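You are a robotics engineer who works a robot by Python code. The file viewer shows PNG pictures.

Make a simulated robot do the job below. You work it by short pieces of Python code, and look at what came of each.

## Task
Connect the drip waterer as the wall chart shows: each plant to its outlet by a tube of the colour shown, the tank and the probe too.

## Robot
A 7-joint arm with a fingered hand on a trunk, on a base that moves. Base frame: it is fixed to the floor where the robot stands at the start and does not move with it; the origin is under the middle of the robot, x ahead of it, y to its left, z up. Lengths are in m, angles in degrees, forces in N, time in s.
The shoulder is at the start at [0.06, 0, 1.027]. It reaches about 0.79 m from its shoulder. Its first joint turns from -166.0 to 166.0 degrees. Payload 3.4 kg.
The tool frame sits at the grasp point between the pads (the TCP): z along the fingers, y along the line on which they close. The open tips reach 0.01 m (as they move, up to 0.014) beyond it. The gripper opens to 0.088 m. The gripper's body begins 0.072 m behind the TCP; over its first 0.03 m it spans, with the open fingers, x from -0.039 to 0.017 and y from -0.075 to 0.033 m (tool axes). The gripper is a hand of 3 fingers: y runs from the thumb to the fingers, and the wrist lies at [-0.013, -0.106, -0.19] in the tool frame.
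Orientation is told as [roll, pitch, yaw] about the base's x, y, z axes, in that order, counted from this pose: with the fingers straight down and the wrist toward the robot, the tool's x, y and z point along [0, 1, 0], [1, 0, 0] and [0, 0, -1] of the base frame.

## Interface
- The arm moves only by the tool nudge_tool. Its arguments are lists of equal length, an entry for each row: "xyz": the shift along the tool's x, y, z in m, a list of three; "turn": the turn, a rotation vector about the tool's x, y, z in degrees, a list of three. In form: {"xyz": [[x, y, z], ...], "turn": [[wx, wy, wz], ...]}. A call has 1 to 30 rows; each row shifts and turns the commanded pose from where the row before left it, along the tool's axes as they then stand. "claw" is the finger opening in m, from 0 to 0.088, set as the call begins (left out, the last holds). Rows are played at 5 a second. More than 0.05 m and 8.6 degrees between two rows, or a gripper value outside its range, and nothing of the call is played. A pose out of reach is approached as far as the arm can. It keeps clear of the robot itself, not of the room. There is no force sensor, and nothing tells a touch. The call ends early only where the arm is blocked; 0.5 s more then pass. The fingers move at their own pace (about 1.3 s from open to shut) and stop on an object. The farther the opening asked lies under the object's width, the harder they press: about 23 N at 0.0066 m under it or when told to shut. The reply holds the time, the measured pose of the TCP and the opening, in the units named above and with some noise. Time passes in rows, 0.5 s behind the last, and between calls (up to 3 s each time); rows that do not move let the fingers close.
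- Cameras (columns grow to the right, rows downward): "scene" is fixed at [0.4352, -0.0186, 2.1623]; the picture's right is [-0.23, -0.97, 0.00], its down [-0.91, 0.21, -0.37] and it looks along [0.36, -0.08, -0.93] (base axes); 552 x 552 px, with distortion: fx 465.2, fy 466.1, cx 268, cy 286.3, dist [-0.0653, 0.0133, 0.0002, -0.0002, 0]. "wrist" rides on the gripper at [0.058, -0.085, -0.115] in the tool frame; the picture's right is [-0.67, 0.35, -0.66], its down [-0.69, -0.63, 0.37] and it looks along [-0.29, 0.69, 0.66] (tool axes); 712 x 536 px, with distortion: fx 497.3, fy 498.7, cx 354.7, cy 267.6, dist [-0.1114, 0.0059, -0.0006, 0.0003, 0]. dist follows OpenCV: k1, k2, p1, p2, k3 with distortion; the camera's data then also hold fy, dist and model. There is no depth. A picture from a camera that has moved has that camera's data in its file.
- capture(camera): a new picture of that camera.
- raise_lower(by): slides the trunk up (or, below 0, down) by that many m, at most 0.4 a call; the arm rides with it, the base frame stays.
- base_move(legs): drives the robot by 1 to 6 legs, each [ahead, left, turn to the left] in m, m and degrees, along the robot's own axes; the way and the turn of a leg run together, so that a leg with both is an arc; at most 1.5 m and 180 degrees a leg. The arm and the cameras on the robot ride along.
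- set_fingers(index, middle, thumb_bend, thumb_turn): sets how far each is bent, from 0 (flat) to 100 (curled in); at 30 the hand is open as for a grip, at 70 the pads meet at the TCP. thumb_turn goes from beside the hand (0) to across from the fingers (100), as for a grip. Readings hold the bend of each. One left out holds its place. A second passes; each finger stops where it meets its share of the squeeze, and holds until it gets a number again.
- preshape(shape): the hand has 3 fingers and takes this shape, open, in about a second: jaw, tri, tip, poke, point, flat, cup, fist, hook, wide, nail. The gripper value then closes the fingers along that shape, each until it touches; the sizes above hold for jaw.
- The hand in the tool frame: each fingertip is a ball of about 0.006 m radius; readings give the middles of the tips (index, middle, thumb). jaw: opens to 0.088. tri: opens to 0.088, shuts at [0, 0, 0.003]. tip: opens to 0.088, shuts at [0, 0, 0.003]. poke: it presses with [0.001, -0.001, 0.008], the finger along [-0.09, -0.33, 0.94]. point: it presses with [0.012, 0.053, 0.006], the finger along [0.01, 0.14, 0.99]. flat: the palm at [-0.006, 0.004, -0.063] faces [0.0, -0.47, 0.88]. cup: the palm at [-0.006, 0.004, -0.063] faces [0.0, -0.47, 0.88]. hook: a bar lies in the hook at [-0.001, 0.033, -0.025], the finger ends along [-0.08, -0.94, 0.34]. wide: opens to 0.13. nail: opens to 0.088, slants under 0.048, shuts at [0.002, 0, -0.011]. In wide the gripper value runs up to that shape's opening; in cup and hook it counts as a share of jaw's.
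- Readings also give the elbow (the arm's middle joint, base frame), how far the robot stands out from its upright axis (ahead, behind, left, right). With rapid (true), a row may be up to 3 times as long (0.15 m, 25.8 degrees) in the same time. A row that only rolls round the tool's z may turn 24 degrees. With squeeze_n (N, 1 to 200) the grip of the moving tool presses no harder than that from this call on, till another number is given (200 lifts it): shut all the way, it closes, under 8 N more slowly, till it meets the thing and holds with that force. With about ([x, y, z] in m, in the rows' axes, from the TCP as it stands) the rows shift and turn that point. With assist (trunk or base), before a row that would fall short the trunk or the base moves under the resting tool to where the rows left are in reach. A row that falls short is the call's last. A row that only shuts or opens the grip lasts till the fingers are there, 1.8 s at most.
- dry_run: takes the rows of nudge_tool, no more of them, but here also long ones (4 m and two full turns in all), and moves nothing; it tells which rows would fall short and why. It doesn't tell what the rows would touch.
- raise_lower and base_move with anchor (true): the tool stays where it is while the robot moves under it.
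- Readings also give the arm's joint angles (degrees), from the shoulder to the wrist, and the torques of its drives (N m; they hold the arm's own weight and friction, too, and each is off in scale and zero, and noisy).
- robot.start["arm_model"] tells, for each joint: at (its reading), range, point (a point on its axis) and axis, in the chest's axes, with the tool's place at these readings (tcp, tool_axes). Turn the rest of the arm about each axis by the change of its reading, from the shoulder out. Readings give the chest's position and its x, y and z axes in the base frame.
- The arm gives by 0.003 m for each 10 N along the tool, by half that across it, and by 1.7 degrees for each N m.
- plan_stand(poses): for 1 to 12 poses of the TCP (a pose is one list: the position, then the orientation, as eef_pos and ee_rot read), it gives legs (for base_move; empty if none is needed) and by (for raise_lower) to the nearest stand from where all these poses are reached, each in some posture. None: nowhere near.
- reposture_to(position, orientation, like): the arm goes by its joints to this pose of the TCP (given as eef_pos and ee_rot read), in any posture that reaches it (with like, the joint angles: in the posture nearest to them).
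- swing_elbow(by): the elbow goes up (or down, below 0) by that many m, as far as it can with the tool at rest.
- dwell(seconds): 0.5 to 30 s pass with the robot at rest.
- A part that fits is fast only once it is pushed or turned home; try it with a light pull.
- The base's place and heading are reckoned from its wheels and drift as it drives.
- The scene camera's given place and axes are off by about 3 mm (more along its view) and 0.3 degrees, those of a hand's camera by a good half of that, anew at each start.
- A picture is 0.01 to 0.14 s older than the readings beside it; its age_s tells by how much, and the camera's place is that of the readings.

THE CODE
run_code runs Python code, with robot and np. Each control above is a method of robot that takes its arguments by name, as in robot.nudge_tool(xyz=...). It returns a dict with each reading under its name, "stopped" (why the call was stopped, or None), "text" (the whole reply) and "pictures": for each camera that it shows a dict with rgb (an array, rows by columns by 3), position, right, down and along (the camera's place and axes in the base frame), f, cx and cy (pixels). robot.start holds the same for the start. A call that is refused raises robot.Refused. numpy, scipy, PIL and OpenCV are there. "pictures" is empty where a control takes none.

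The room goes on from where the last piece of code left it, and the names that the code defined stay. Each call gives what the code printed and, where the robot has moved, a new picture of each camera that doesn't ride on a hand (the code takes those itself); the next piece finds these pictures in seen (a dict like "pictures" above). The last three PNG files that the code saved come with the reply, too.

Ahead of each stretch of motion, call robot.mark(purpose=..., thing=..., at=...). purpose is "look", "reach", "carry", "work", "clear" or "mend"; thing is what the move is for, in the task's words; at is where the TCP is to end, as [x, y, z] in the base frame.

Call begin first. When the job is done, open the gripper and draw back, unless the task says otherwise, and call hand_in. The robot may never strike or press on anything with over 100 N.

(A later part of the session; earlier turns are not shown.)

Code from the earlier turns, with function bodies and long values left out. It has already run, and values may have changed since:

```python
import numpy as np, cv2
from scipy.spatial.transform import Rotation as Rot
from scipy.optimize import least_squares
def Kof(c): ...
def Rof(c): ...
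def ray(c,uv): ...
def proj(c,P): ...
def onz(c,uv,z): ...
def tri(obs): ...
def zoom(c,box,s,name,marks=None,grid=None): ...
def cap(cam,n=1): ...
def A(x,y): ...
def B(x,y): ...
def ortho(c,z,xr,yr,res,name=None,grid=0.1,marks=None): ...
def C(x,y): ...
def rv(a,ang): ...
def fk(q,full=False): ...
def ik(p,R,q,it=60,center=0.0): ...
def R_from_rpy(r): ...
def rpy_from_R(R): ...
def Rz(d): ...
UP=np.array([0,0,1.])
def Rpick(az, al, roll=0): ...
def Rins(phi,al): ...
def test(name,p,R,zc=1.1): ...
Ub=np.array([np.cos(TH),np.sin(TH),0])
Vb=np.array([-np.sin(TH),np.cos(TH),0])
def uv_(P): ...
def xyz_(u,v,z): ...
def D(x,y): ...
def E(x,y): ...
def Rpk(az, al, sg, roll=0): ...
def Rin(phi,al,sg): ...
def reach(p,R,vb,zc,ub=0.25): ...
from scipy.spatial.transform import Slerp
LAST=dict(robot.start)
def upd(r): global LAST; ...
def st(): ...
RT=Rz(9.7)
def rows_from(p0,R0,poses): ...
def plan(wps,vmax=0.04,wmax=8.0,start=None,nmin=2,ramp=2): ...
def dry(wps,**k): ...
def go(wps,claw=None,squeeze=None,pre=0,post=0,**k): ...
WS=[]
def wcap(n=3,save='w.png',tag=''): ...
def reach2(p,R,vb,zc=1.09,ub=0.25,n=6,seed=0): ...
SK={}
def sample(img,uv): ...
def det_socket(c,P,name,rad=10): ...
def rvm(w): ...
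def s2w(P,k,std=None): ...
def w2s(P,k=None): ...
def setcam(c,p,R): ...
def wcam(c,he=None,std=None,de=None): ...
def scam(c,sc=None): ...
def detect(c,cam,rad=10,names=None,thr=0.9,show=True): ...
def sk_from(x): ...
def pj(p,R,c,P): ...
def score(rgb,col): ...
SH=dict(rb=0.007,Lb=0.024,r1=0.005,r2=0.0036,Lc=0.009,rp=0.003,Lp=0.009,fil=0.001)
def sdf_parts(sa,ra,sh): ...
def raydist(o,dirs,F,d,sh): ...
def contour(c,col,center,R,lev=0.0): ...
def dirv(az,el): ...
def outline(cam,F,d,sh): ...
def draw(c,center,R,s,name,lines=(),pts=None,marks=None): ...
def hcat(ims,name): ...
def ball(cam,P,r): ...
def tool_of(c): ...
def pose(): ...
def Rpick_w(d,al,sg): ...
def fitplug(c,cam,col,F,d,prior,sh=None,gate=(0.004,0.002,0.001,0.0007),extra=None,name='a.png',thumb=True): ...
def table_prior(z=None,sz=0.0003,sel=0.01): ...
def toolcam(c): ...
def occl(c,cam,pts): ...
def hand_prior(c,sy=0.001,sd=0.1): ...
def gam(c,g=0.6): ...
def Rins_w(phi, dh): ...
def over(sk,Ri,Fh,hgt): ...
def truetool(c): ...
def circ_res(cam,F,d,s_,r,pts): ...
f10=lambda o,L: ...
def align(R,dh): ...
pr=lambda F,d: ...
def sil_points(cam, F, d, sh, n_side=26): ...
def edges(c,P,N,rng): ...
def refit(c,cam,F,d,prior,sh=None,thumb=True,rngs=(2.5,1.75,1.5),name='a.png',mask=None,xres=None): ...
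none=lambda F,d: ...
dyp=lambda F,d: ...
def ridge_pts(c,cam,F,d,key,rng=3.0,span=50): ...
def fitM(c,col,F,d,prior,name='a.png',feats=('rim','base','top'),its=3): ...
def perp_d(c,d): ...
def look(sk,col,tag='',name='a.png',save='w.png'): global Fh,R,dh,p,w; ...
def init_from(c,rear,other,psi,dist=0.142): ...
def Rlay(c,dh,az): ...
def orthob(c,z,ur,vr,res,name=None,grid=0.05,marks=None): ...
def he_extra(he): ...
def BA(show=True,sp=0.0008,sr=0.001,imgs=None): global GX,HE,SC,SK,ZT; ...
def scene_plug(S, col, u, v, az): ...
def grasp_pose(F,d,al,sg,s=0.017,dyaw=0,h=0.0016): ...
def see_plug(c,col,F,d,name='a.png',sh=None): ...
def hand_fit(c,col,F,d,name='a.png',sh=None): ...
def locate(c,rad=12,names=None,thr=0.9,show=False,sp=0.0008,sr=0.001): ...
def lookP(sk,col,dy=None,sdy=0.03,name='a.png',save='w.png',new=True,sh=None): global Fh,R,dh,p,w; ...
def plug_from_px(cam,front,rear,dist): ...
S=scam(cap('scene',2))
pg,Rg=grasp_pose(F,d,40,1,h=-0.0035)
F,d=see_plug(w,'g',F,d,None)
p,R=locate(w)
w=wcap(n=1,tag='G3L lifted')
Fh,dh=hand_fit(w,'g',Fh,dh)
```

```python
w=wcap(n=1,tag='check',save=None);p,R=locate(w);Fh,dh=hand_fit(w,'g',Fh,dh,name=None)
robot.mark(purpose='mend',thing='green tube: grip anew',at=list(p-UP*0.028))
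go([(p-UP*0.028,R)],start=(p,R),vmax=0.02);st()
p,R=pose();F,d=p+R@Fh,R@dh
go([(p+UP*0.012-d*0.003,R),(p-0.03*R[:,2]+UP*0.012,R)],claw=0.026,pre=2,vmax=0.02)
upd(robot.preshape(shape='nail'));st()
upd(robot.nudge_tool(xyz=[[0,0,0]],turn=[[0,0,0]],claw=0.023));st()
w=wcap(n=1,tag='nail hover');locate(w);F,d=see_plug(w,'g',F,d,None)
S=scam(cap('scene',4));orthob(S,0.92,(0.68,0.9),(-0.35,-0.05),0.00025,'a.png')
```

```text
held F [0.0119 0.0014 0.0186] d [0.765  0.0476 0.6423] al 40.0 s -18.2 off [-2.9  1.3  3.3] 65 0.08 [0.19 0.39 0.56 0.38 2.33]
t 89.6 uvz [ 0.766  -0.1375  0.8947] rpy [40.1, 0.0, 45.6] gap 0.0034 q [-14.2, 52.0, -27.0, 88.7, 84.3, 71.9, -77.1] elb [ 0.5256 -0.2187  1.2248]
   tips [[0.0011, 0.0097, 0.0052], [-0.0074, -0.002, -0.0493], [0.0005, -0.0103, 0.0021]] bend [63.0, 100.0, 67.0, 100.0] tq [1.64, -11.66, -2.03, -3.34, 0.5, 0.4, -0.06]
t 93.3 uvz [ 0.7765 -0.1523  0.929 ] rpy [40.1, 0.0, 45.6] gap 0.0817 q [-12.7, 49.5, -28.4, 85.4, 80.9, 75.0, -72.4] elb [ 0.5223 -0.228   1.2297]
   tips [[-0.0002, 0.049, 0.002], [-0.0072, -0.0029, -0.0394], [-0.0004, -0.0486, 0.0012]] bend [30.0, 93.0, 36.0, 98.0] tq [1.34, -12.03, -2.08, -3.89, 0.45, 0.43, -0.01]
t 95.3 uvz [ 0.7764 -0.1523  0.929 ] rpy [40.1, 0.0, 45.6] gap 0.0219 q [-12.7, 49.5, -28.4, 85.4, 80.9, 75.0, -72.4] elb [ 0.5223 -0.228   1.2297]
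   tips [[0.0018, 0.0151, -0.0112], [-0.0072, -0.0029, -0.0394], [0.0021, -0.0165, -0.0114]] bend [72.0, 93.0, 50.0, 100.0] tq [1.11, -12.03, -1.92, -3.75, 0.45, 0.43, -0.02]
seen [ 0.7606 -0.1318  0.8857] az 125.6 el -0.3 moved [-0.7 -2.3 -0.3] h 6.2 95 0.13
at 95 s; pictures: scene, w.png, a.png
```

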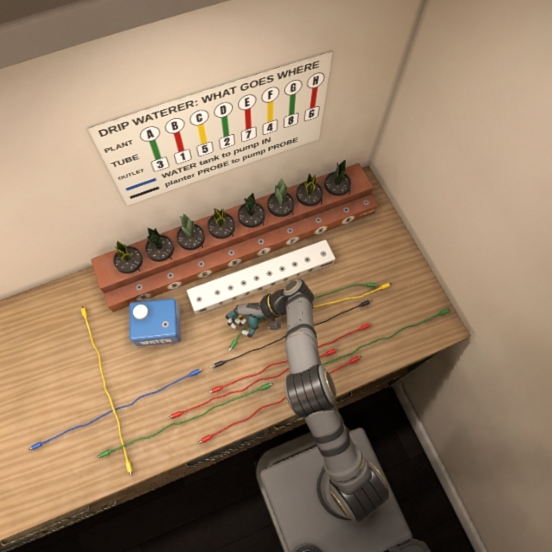

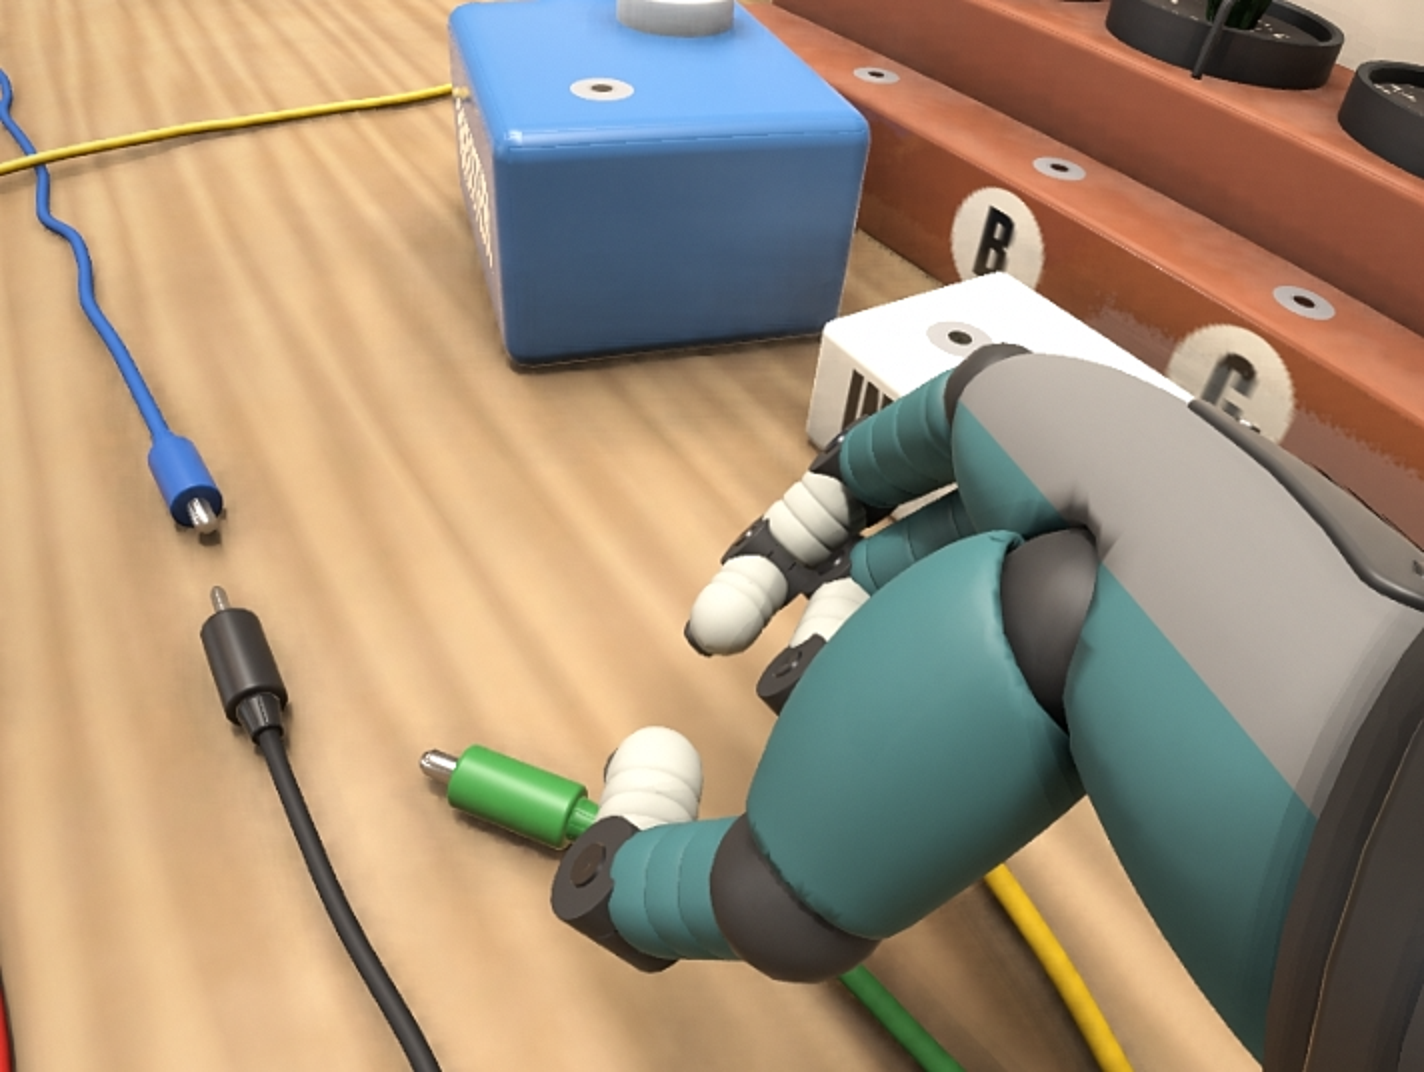

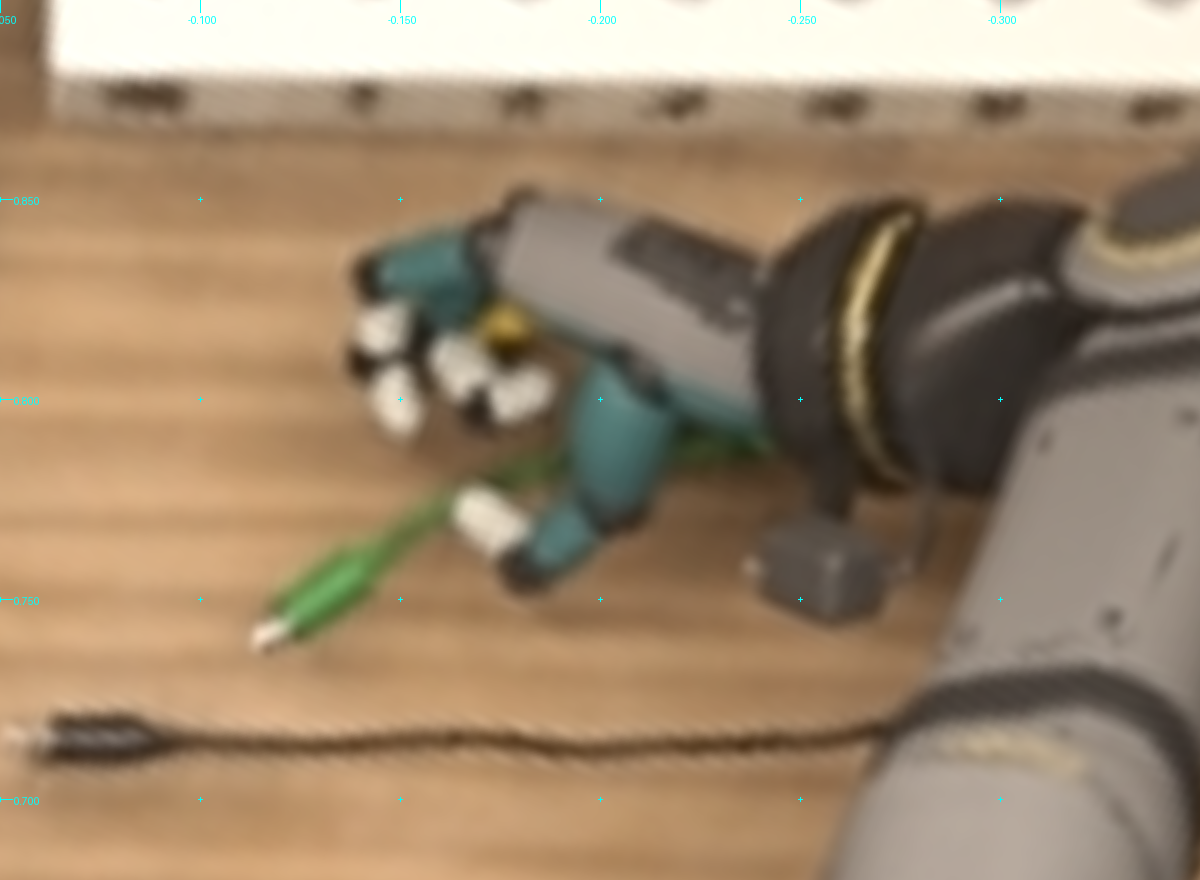

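```python
G0=np.array([0.002,0,-0.0113])
robot.mark(purpose='reach',thing='green tube for plant D',at=list(F))
pg,Rg=grasp_pose(F,d,38,1,h=-0.002,s=0.016);p,R=truetool(WS[-1])
go([(pg+UP*0.018-d*0.003,Rg),(pg,Rg)],start=(p,R),vmax=0.015);st()
w=wcap(n=1,tag='nail pre',save=None);locate(w);F,d=see_plug(w,'g',F,d,None);p,R=truetool(w);print('to go',uv_(grasp_pose(F,d,38,1,h=0,s=0.016)[0]-p)*1e3)
upd(robot.nudge_tool(xyz=[[0,0,0]],turn=[[0,0,0]],claw=0.0,squeeze_n=8));st()
w=wcap(n=1,tag='nail closed',save=None);p,R=locate(w);Fh,dh=hand_fit(w,'g',R.T@(F-p),R.T@d,name='b.png')
robot.mark(purpose='carry',thing='green tube to outlet 2',at=list(SK['2']+[0,0,0.02]))
go([(p+UP*0.028,R)],start=(p,R),vmax=0.008);st()
w=wcap(n=1,tag='nail lifted');locate(w);Fh,dh=hand_fit(w,'g',Fh,dh)
```

```text
t 96.9 uvz [ 0.7601 -0.1287  0.8764] rpy [38.2, -0.1, 45.4] gap 0.0234 q [-15.8, 52.5, -26.6, 90.9, 86.1, 69.0, -80.2] elb [ 0.5262 -0.2126  1.2232]
   tips [[0.0021, 0.0171, -0.011], [-0.0072, -0.0029, -0.0394], [0.0017, -0.0176, -0.0114]] bend [71.0, 93.0, 50.0, 100.0] tq [1.21, -9.73, -1.38, -2.7, 0.03, 0.13, -0.14]
seen [ 0.7553 -0.1328  0.8862] az 126.5 el 0.2 moved [-5.4 -1.1  0.6] h 6.8 73 0.1
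to go [-5.4297 -1.1049 -1.0422]
t 97.8 uvz [ 0.762  -0.127   0.8773] rpy [38.2, -0.2, 45.4] gap 0.015 q [-15.8, 52.5, -26.5, 90.9, 86.1, 68.9, -80.2] elb [ 0.5262 -0.2126  1.2232]
   tips [[0.0035, 0.0104, -0.0107], [-0.0072, -0.0029, -0.0394], [0.0027, -0.0154, -0.0125]] bend [74.0, 93.0, 50.0, 100.0] tq [1.34, -9.76, -2.3, -2.04, -0.26, 0.07, -0.11]
held F [ 0.0162 -0.0008  0.0003] d [0.7659 0.152  0.6247] al 39.2 s -17.7 off [-0.5 -1.   0.8] 68 0.17 [0.21 0.49 0.65 0.73 2.55]
t 99.7 uvz [ 0.7603 -0.1286  0.9017] rpy [38.2, -0.1, 45.4] gap 0.005 q [-16.5, 48.5, -27.4, 92.3, 83.8, 69.5, -77.6] elb [ 0.5183 -0.2157  1.2361]
   tips [[0.0026, 0.0075, -0.0096], [-0.0073, -0.0027, -0.0462], [0.0015, -0.0139, -0.0117]] bend [74.0, 98.0, 50.0, 100.0] tq [1.38, -12.12, -2.23, -3.8, 0.36, 0.59, 0.02]
held F [ 0.0158 -0.0017  0.0035] d [0.7944 0.0171 0.6072] al 37.4 s -19.6 off [-1.8  1.1  2.3] 75 0.13 [0.16 0.32 0.43 0.31 1.75]
at 100 s; pictures: scene, b.png, w.png, a.png
```

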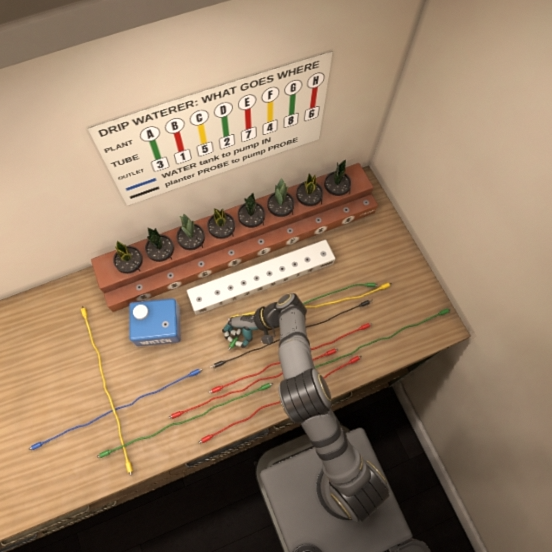

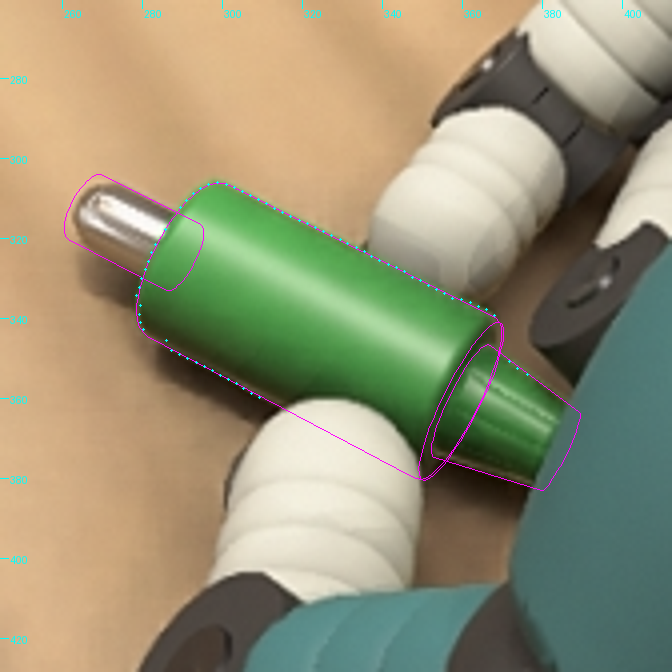

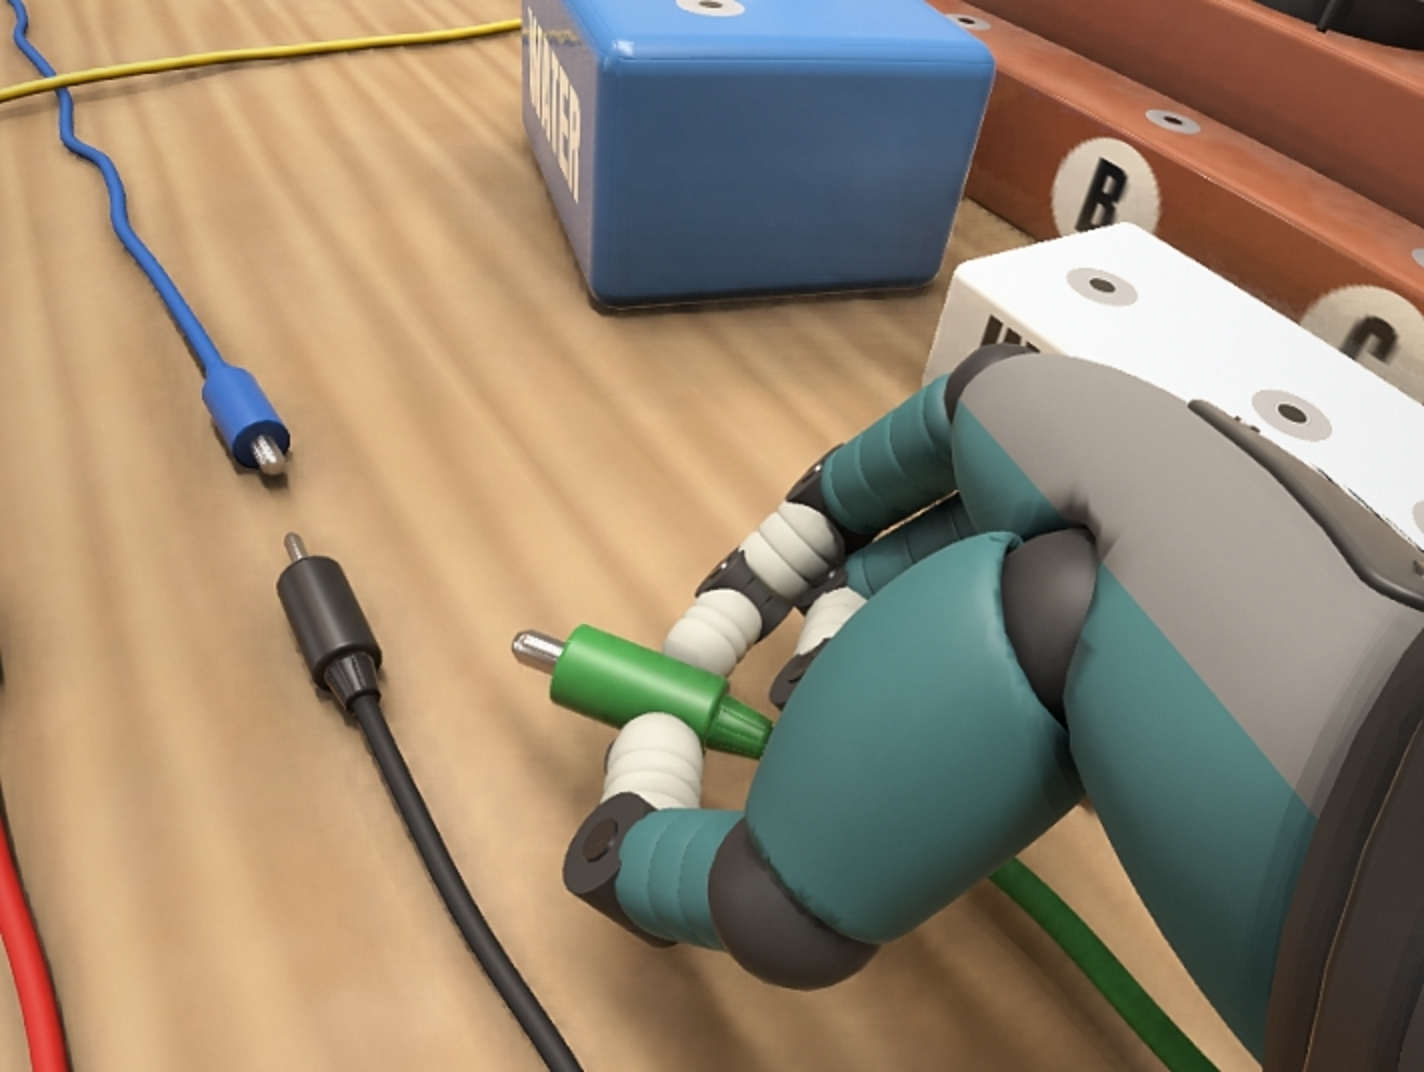

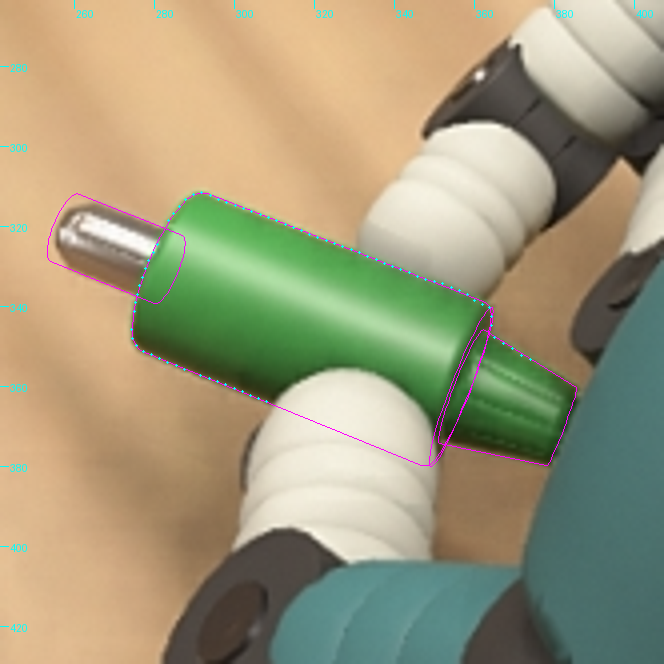

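```python
def occl(c,cam,pts):
    cam=toolcam(c);t=c['tips'][2]
    if t[2]<-0.005: segs=[(t+[0,0.0005,0],0.0068),(t+[0,-0.02,0.001],0.0075),(t+[0,-0.028,0],0.010),(t+[0,-0.03,-0.03],0.011)]
    else: segs=[(t+[-0.0005,0.0005,0.001],0.0074),(t+[0,-0.008,-0.012],0.0092),(t+[0,-0.016,-0.04],0.0105)]
    bad=np.zeros(len(pts),bool)
    for (a,ra),(b,rb) in zip(segs[:-1],segs[1:]):
        for s_ in np.linspace(0,1,8):
            P=a+(b-a)*s_;r=(ra+(rb-ra)*s_)*497/np.linalg.norm(P-cam['position'])*1.03
            bad|=np.linalg.norm(pts-proj(cam,P),axis=1)<r
    bad|=THM[np.clip(pts[:,1],0,535).astype(int),np.clip(pts[:,0],0,711).astype(int)]>0
    return bad
THM=np.zeros((536,712),np.uint8);cv2.fillPoly(THM,[np.array([(372,385),(378,360),(394,327),(425,292),(470,268),(480,190),(712,290),(712,536),(420,536),(360,440)])],1)
w=WS[-1];Fh,dh=hand_fit(w,'g',Fh,dh,name=None)
Ri=Rins_w(-75,dh);ph=over('2',Ri,Fh,0.02)
p,R=truetool(w);Rm=Slerp([0,1],Rot.from_matrix([R,Ri]))
wps=[(xyz_(0.81,-0.15,0.965),Rm(0.45).as_matrix()),(ph+[0,0,0.025],Ri),(ph,Ri)]
r=dry(wps,vmax=0.03)
def lookP(sk,col,name='a.png',save='w.png',new=True,sh=None,sy=0.0015,sdy=0.1):
    global Fh,dh,p,R,w
    sh=sh or SH
    if new: w=wcap(n=1,tag=sk+'P',save=save)
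    p,R=locate(w);tc=toolcam(w);dy=dh[1]
    pri=lambda F,d:np.r_[hand_prior(w,sy,1)(F,d),(d[1]-dy)/sdy]
    F1,d1,_=fitplug(w,tc,col,Fh,dh,lambda F,d:np.r_[hand_prior(w,0.001,1)(F,d),(d[1]-dy)/0.04],gate=(0.005,0.003,0.0015,0.001),name=None,sh=sh)
    Fh,dh,inf=refit(w,tc,F1,d1,pri,name=None,sh=sh);mid=(w['tips'][0]+w['tips'][2])/2
    print(list(w['obs']),'F',Fh,'d',dh,inf['n'],inf['med'],'s %.1f'%((mid-Fh)@dh*1e3),'off',np.round((Fh+dh*((mid-Fh)@dh)-mid)*1e3,1),'\n   tip-sock',np.round(uv_(p+R@(Fh+dh*sh['Lp'])-SK[sk])*1e3,1),'tilt',np.round(np.degrees(uv_(R@dh)[:2]),1),'tq2 %.1f'%LAST['joint torques'][1],'t',LAST['clock'])
    if name: draw(gam(w,0.75),proj(tc,Fh-dh*0.008),75,6,name,outline(tc,Fh,dh,sh),marks=[proj(wcam(w,de=w['de']),SK[sk])])
if 'every row' in r['text']:
    go(wps,vmax=0.03,start=(p,R));st();lookP('2','g')
```

```text
held F [ 0.0158 -0.0016  0.0039] d [ 0.8031 -0.0006  0.5958] al 36.6 s -19.7 off [-2.1  1.7  2.8] 81 0.09 [0.15 0.29 0.4  0.26 1.83]
15 rows: every row is in reach
fingertips at the last pose, as now bent (base frame): [[0.933, -0.019, 0.959], [0.914, -0.002, 0.989], [0.914, -0.027, 0.961]]
t 103.2 uvz [ 0.9138 -0.1881  0.9566] rpy [-53.4, 0.0, 24.7] gap 0.0045 q [-60.1, 81.4, -78.1, 72.4, 36.1, 28.1, -17.0] elb [ 0.4645 -0.0474  1.1192]
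   tips [[0.003, 0.0068, -0.0098], [-0.0071, -0.002, -0.0464], [0.0034, -0.0142, -0.0111]] bend [74.0, 99.0, 50.0, 100.0] tq [1.09, -11.75, -5.92, -0.45, -0.21, -0.48, 0.01]
['C', 'D', '1', '2', '3', '4', '5'] F [0.0173 0.0003 0.0037] d [0.8864 0.0664 0.4581] 84 0.08 s -19.2 off [-3.   2.7  5.3] 
   tip-sock [ 1.6  3.4 10.3] tilt [1.3 9.9] tq2 -11.8 t 103.2
at 103 s; pictures: scene, w.png, a.png
```

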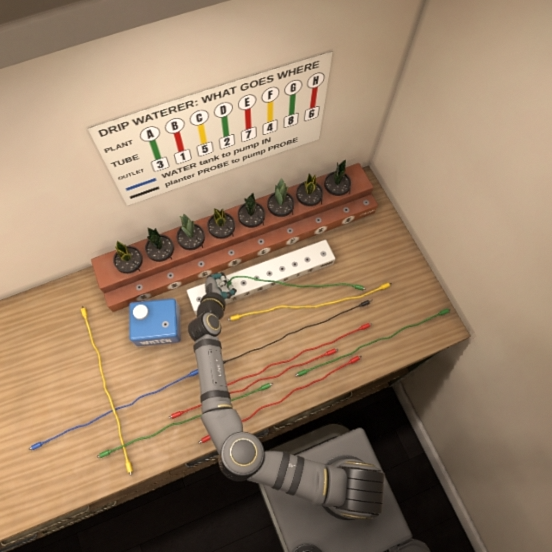

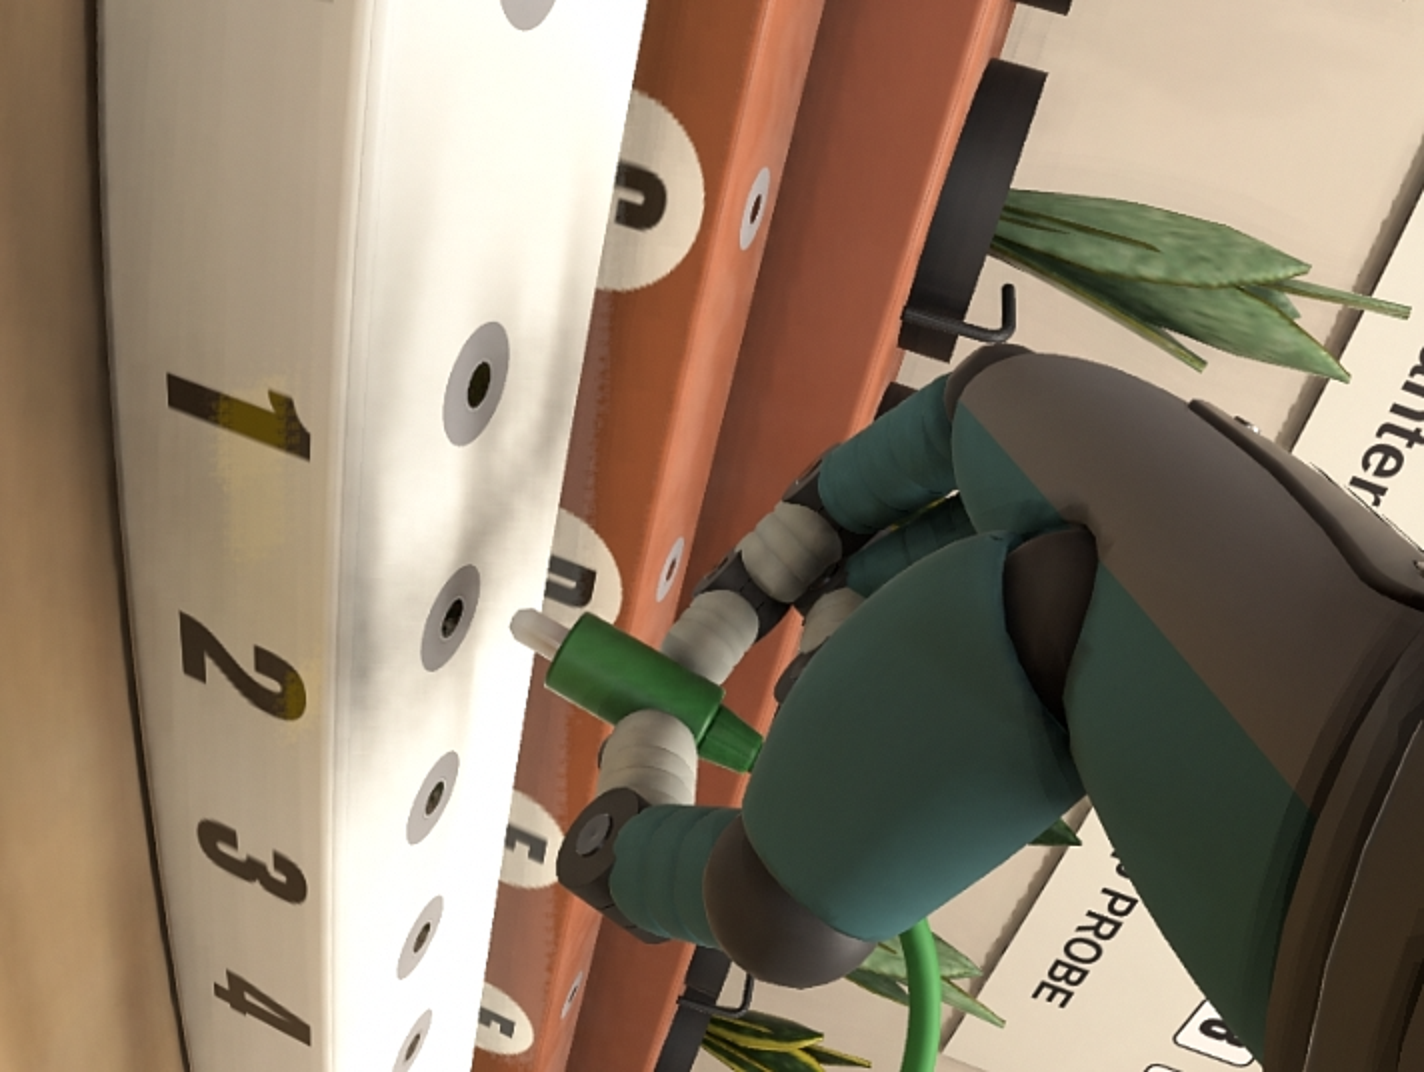

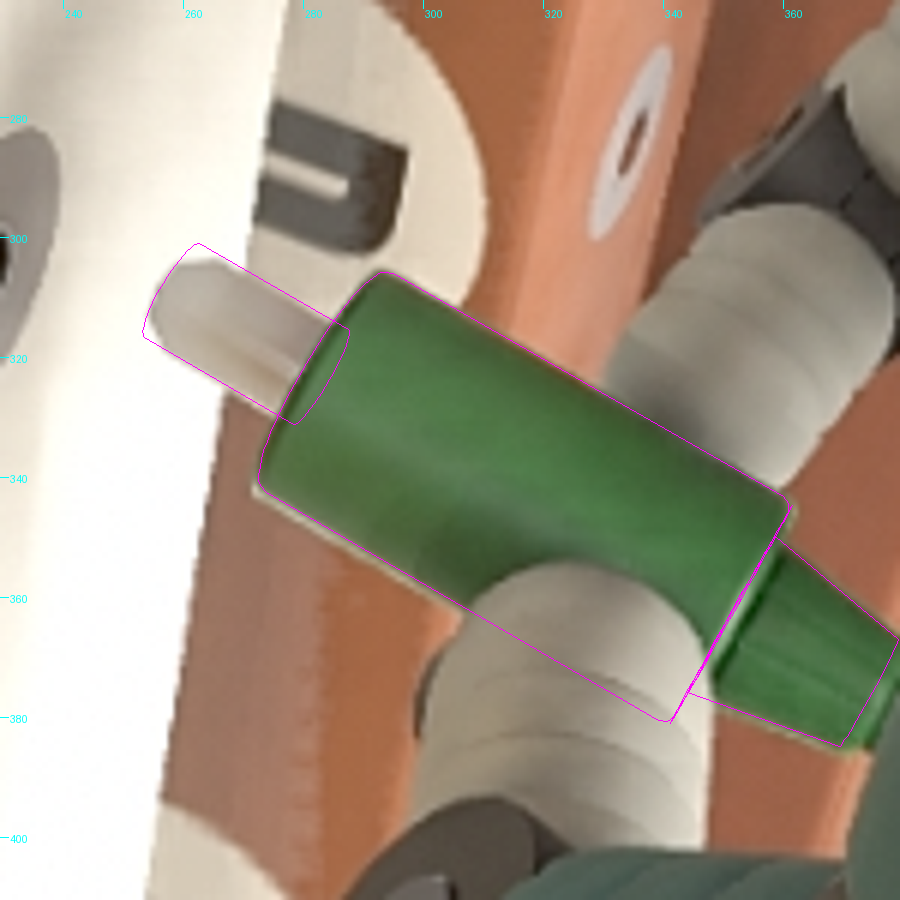

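```python
def refitH(c,F,d,sh,offy=0.0004,sy=0.0004,dy=None,sdy=0.08,rngs=(2.5,1.75,1.5),xres=None):
    cam=toolcam(c);o=cam['position'];mid=(c['tips'][0]+c['tips'][2])/2;dy=d[1] if dy is None else dy;dl=0.
    for rng in rngs:
        P,N=sil_points(cam,F,d,sh);E_,b,ok=edges(c,P,N,rng);ok&=~occl(c,cam,P)
        E_=E_[ok];wt=np.minimum(b[ok]/12,1);dr=ray(cam,E_)
        a=np.cross(d,[0.21,0.93,0.2]);a/=np.linalg.norm(a);bb=np.cross(d,a);C0=F-d*0.012;d0=d
        def un(x):
            dd=d0+a*x[3]+bb*x[4];dd/=np.linalg.norm(dd);return C0+x[:3]+dd*0.012,dd
        def fn(x):
            FF,dd=un(x);v,t,sa=raydist(o,dr,FF,dd,sh);r=(v-x[5])/t*497/0.3;r=np.sign(r)*np.sqrt(2.25*np.log1p((r/1.5)**2))
            q=FF+dd*((mid-FF)@dd)
            return np.r_[r*wt*0.5,(q[1]-mid[1]-offy)/sy,(dd[1]-dy)/sdy,x[5]/0.00015,xres(FF,dd) if xres else []]
        s_=least_squares(fn,np.r_[np.zeros(5),dl],x_scale=[1e-3]*3+[.02]*2+[1e-4],max_nfev=15);F,d=un(s_.x);dl=s_.x[5]
    v,t,sa=raydist(o,dr,F,d,sh)
    return F,d,dict(n=len(dr),med=round(float(np.median(np.abs((v-dl)/t*497))),2),dl=round(dl*1e3,2))
def lookP(sk,col,name='a.png',save='w.png',new=True,sh=None,sdy=0.06):
    global Fh,dh,p,R,w
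    sh=sh or SH
    if new: w=wcap(n=1,tag=sk+'P',save=save)
    p,R=locate(w);tc=toolcam(w);dy=dh[1]
    F1,d1,_=fitplug(w,tc,col,Fh,dh,lambda F,d:np.r_[hand_prior(w,0.0003,1)(F,d),(d[1]-dy)/0.03],gate=(0.005,0.003,0.0015,0.001),name=None,sh=sh)
    Fh,dh,inf=refitH(w,F1,d1,sh,dy=dy,sdy=sdy);mid=(w['tips'][0]+w['tips'][2])/2
    print(list(w['obs']),'F',Fh,'d',dh,inf,'s %.1f'%((mid-Fh)@dh*1e3),'off',np.round((Fh+dh*((mid-Fh)@dh)-mid)*1e3,1),'\n   tip-sock',np.round(uv_(p+R@(Fh+dh*sh['Lp'])-SK[sk])*1e3,1),'tilt',np.round(np.degrees(uv_(R@dh)[:2]),1),'tq2 %.1f'%LAST['joint torques'][1],'t',LAST['clock'])
    if name: draw(gam(w,0.75),proj(tc,Fh-dh*0.006),75,6,name,outline(tc,Fh,dh,sh),marks=[proj(wcam(w,de=w['de']),SK[sk])])
lookP('2','g',new=False,name=None)
tipo=Fh+dh*SH['Lp'];Ri=align(R,dh)
robot.mark(purpose='work',thing='green plug into outlet 2',at=list(over('2',Ri,Fh,0)))
go([(SK['2']+UP*0.006-Ri@tipo,Ri),(SK['2']+UP*0.002-Ri@tipo,Ri)],start=(p,R),vmax=0.006,squeeze=13);st()
lookP('2','g')
```

```text
['C', 'D', '1', '2', '3', '4', '5'] F [ 0.0185 -0.002   0.0006] d [0.8898 0.0618 0.4522] {'n': 57, 'med': 0.07, 'dl': np.float64(-0.17)} s -18.7 off [-1.4  0.5  2.6] 
   tip-sock [-1.5  6.  11.1] tilt [ 0.9 10.2] tq2 -11.8 t 103.2
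t 104.5 uvz [ 0.9147 -0.1884  0.9491] rpy [-63.3, 3.7, 24.4] gap 0.0046 q [-59.9, 89.3, -82.7, 67.5, 31.3, 32.4, -13.1] elb [ 0.4661 -0.0502  1.0851]
   tips [[0.003, 0.0068, -0.0098], [-0.0074, -0.0019, -0.0481], [0.0034, -0.0142, -0.0111]] bend [75.0, 100.0, 50.0, 100.0] tq [0.96, -12.05, -6.53, -0.15, -0.42, -0.17, 0.04]
['C', 'D', 'F', '1', '2', '3', '4', '5'] F [ 0.0182 -0.0015  0.0006] d [0.8868 0.0966 0.452 ] {'n': 65, 'med': 0.17, 'dl': np.float64(-0.08)} s -18.5 off [-1.4  0.4  2.7] 
   tip-sock [ 0.4 -0.   2.9] tilt [1.9 0.3] tq2 -12.1 t 104.5
at 105 s; pictures: scene, w.png, a.png
```

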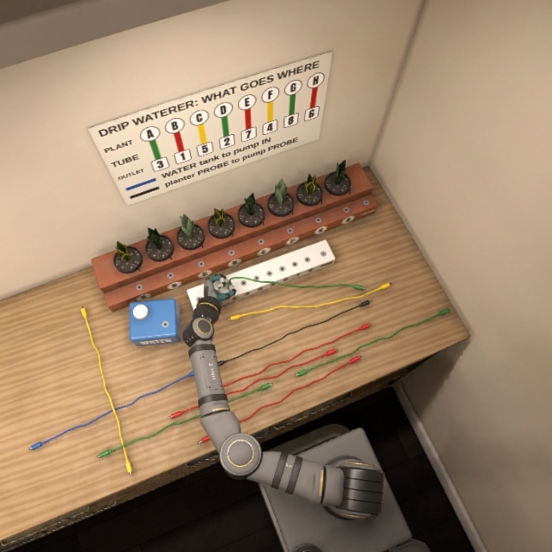

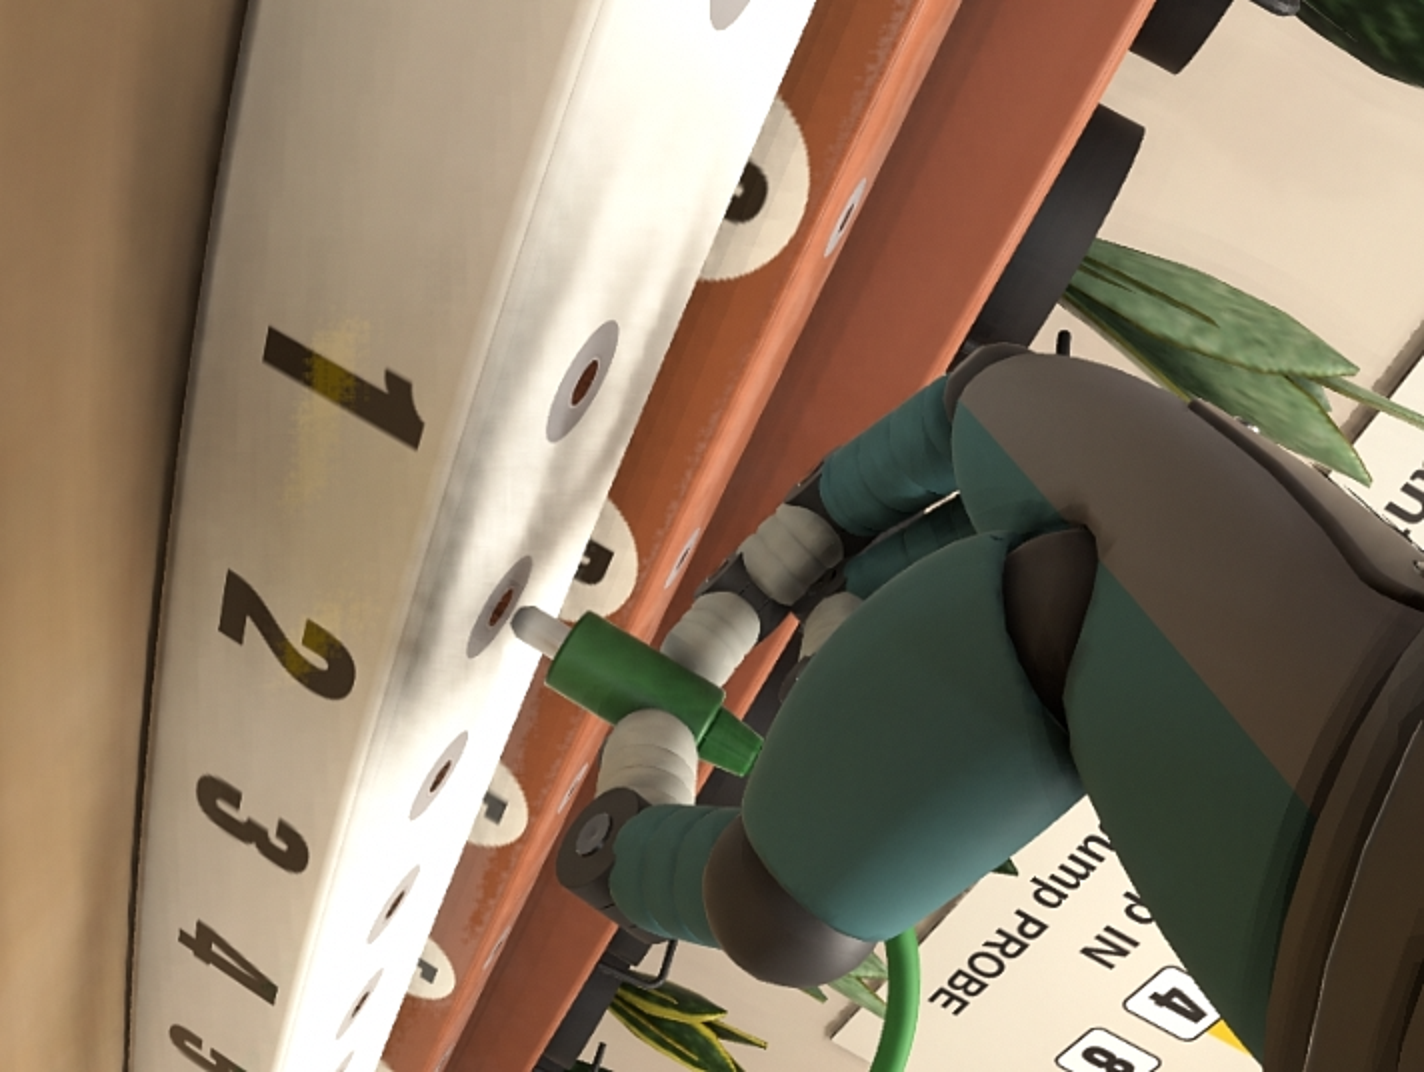

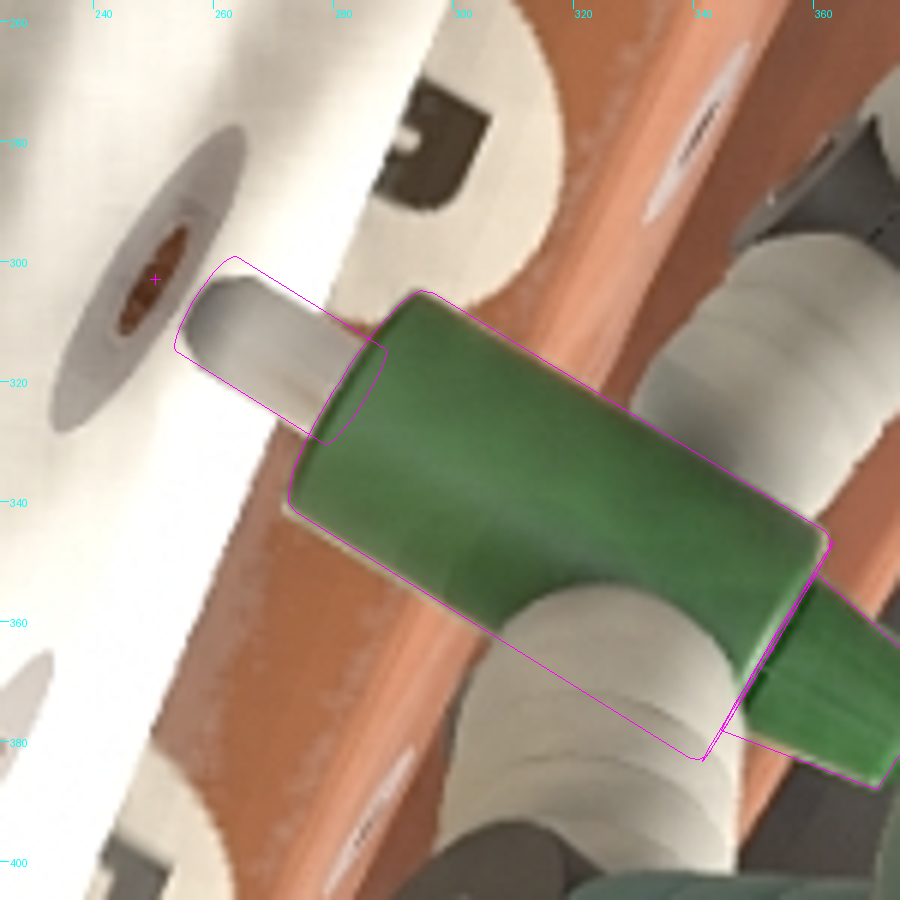

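```python
go([(p-UP*0.008,R)],start=(p,R),vmax=0.003);st()
lookP('2','g')
```

```text
t 106.5 uvz [ 0.9152 -0.1875  0.9416] rpy [-63.3, 3.7, 24.4] gap 0.0043 q [-59.6, 90.4, -82.6, 66.7, 31.2, 32.4, -11.9] elb [ 0.4691 -0.0513  1.078 ]
   tips [[0.003, 0.0068, -0.0098], [-0.0079, -0.0016, -0.0488], [0.0017, -0.0135, -0.0125]] bend [75.0, 100.0, 50.0, 100.0] tq [0.79, -11.35, -4.92, 0.41, -0.08, -0.08, -0.03]
['F', '1', '3', '4', '5'] F [ 0.0165 -0.0023  0.0002] d [0.8814 0.0342 0.4711] {'n': 60, 'med': 0.08, 'dl': np.float64(-0.17)} s -17.8 off [-1.6  0.5  2.9] 
   tip-sock [ 0.4 -0.  -3. ] tilt [-1.2 -1.7] tq2 -11.3 t 106.5
at 107 s; pictures: scene, w.png, a.png
```

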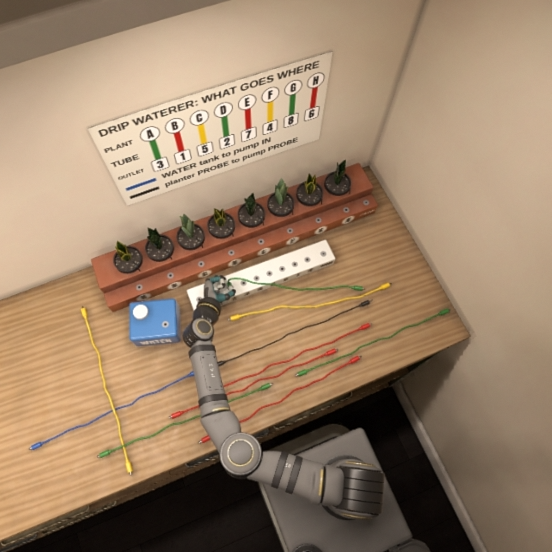

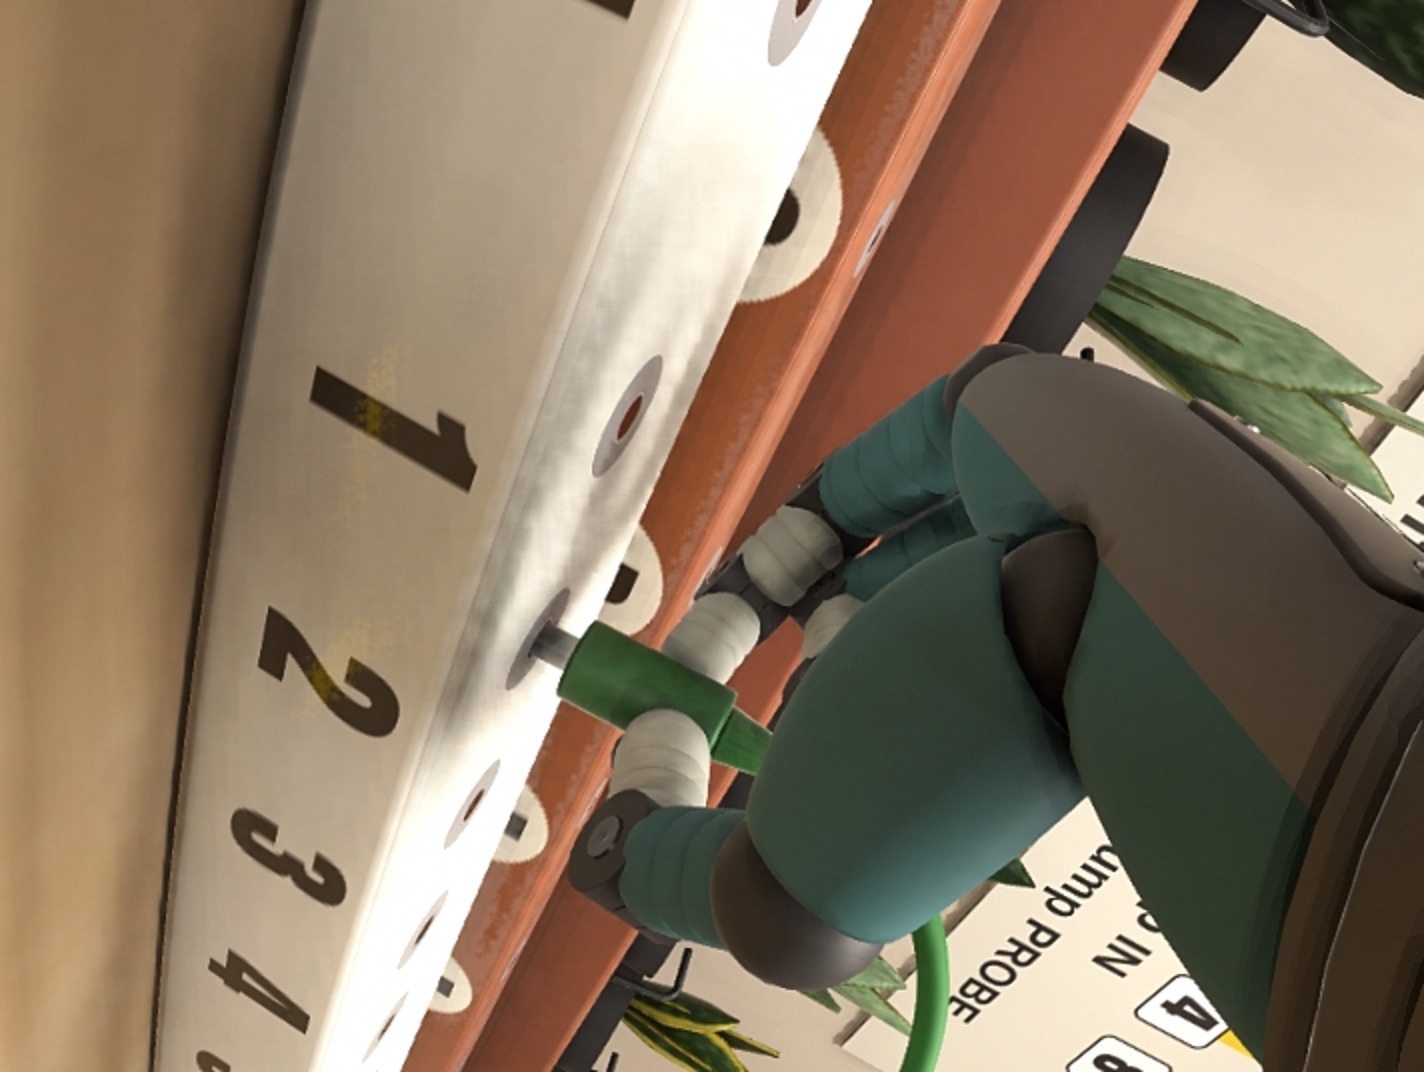

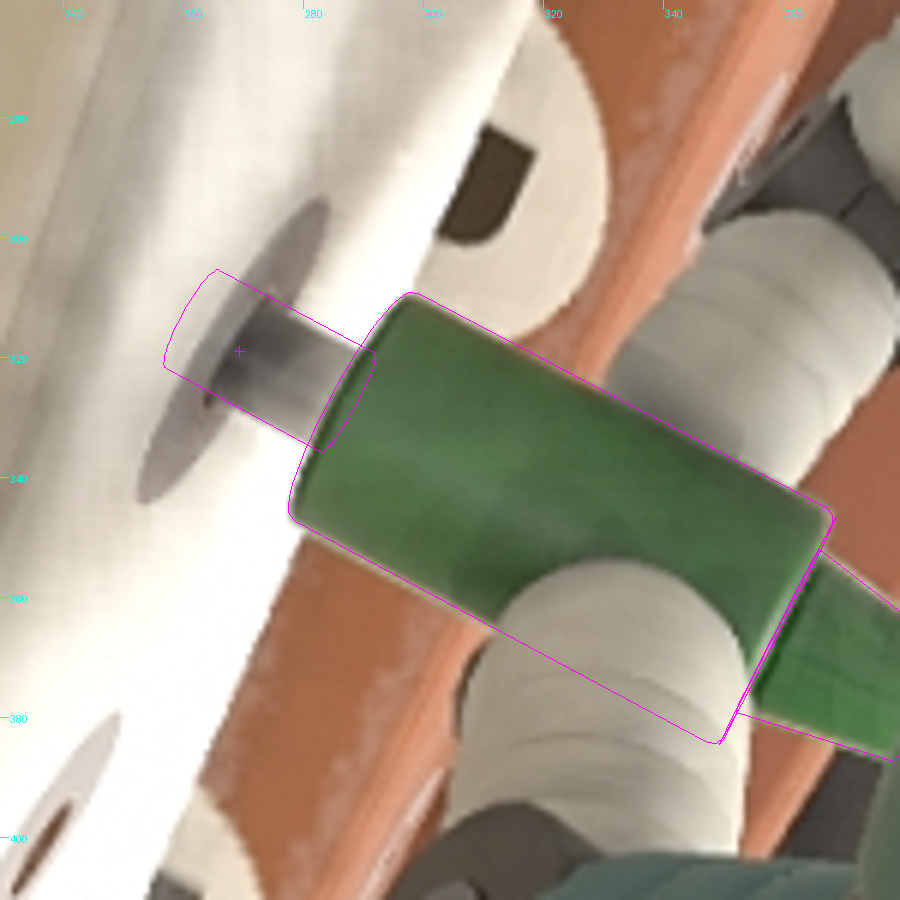

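```python
go([(p-UP*0.006,R)],start=(p,R),vmax=0.003);st()
lookP('2','g',save=None)
```

```text
t 108.0 uvz [ 0.9156 -0.1875  0.9372] rpy [-63.3, 3.6, 24.4] gap 0.0044 q [-59.6, 90.9, -82.6, 66.6, 31.2, 32.2, -11.4] elb [ 0.468  -0.0502  1.0745]
   tips [[0.003, 0.0068, -0.0098], [-0.0079, -0.0016, -0.0488], [0.0016, -0.0129, -0.012]] bend [75.0, 100.0, 50.0, 100.0] tq [1.28, -8.85, -1.57, 0.98, 0.63, 0.8, 0.08]
['1', '3', '4', '5'] F [ 0.015  -0.0022 -0.    ] d [0.8714 0.0181 0.4902] {'n': 59, 'med': 0.13, 'dl': np.float64(-0.18)} s -16.4 off [-1.6  0.6  2.9] 
   tip-sock [ 0.5 -0.4 -4.8] tilt [-1.7 -3.2] tq2 -8.8 t 108.0
at 108 s; pictures: scene, a.png
```

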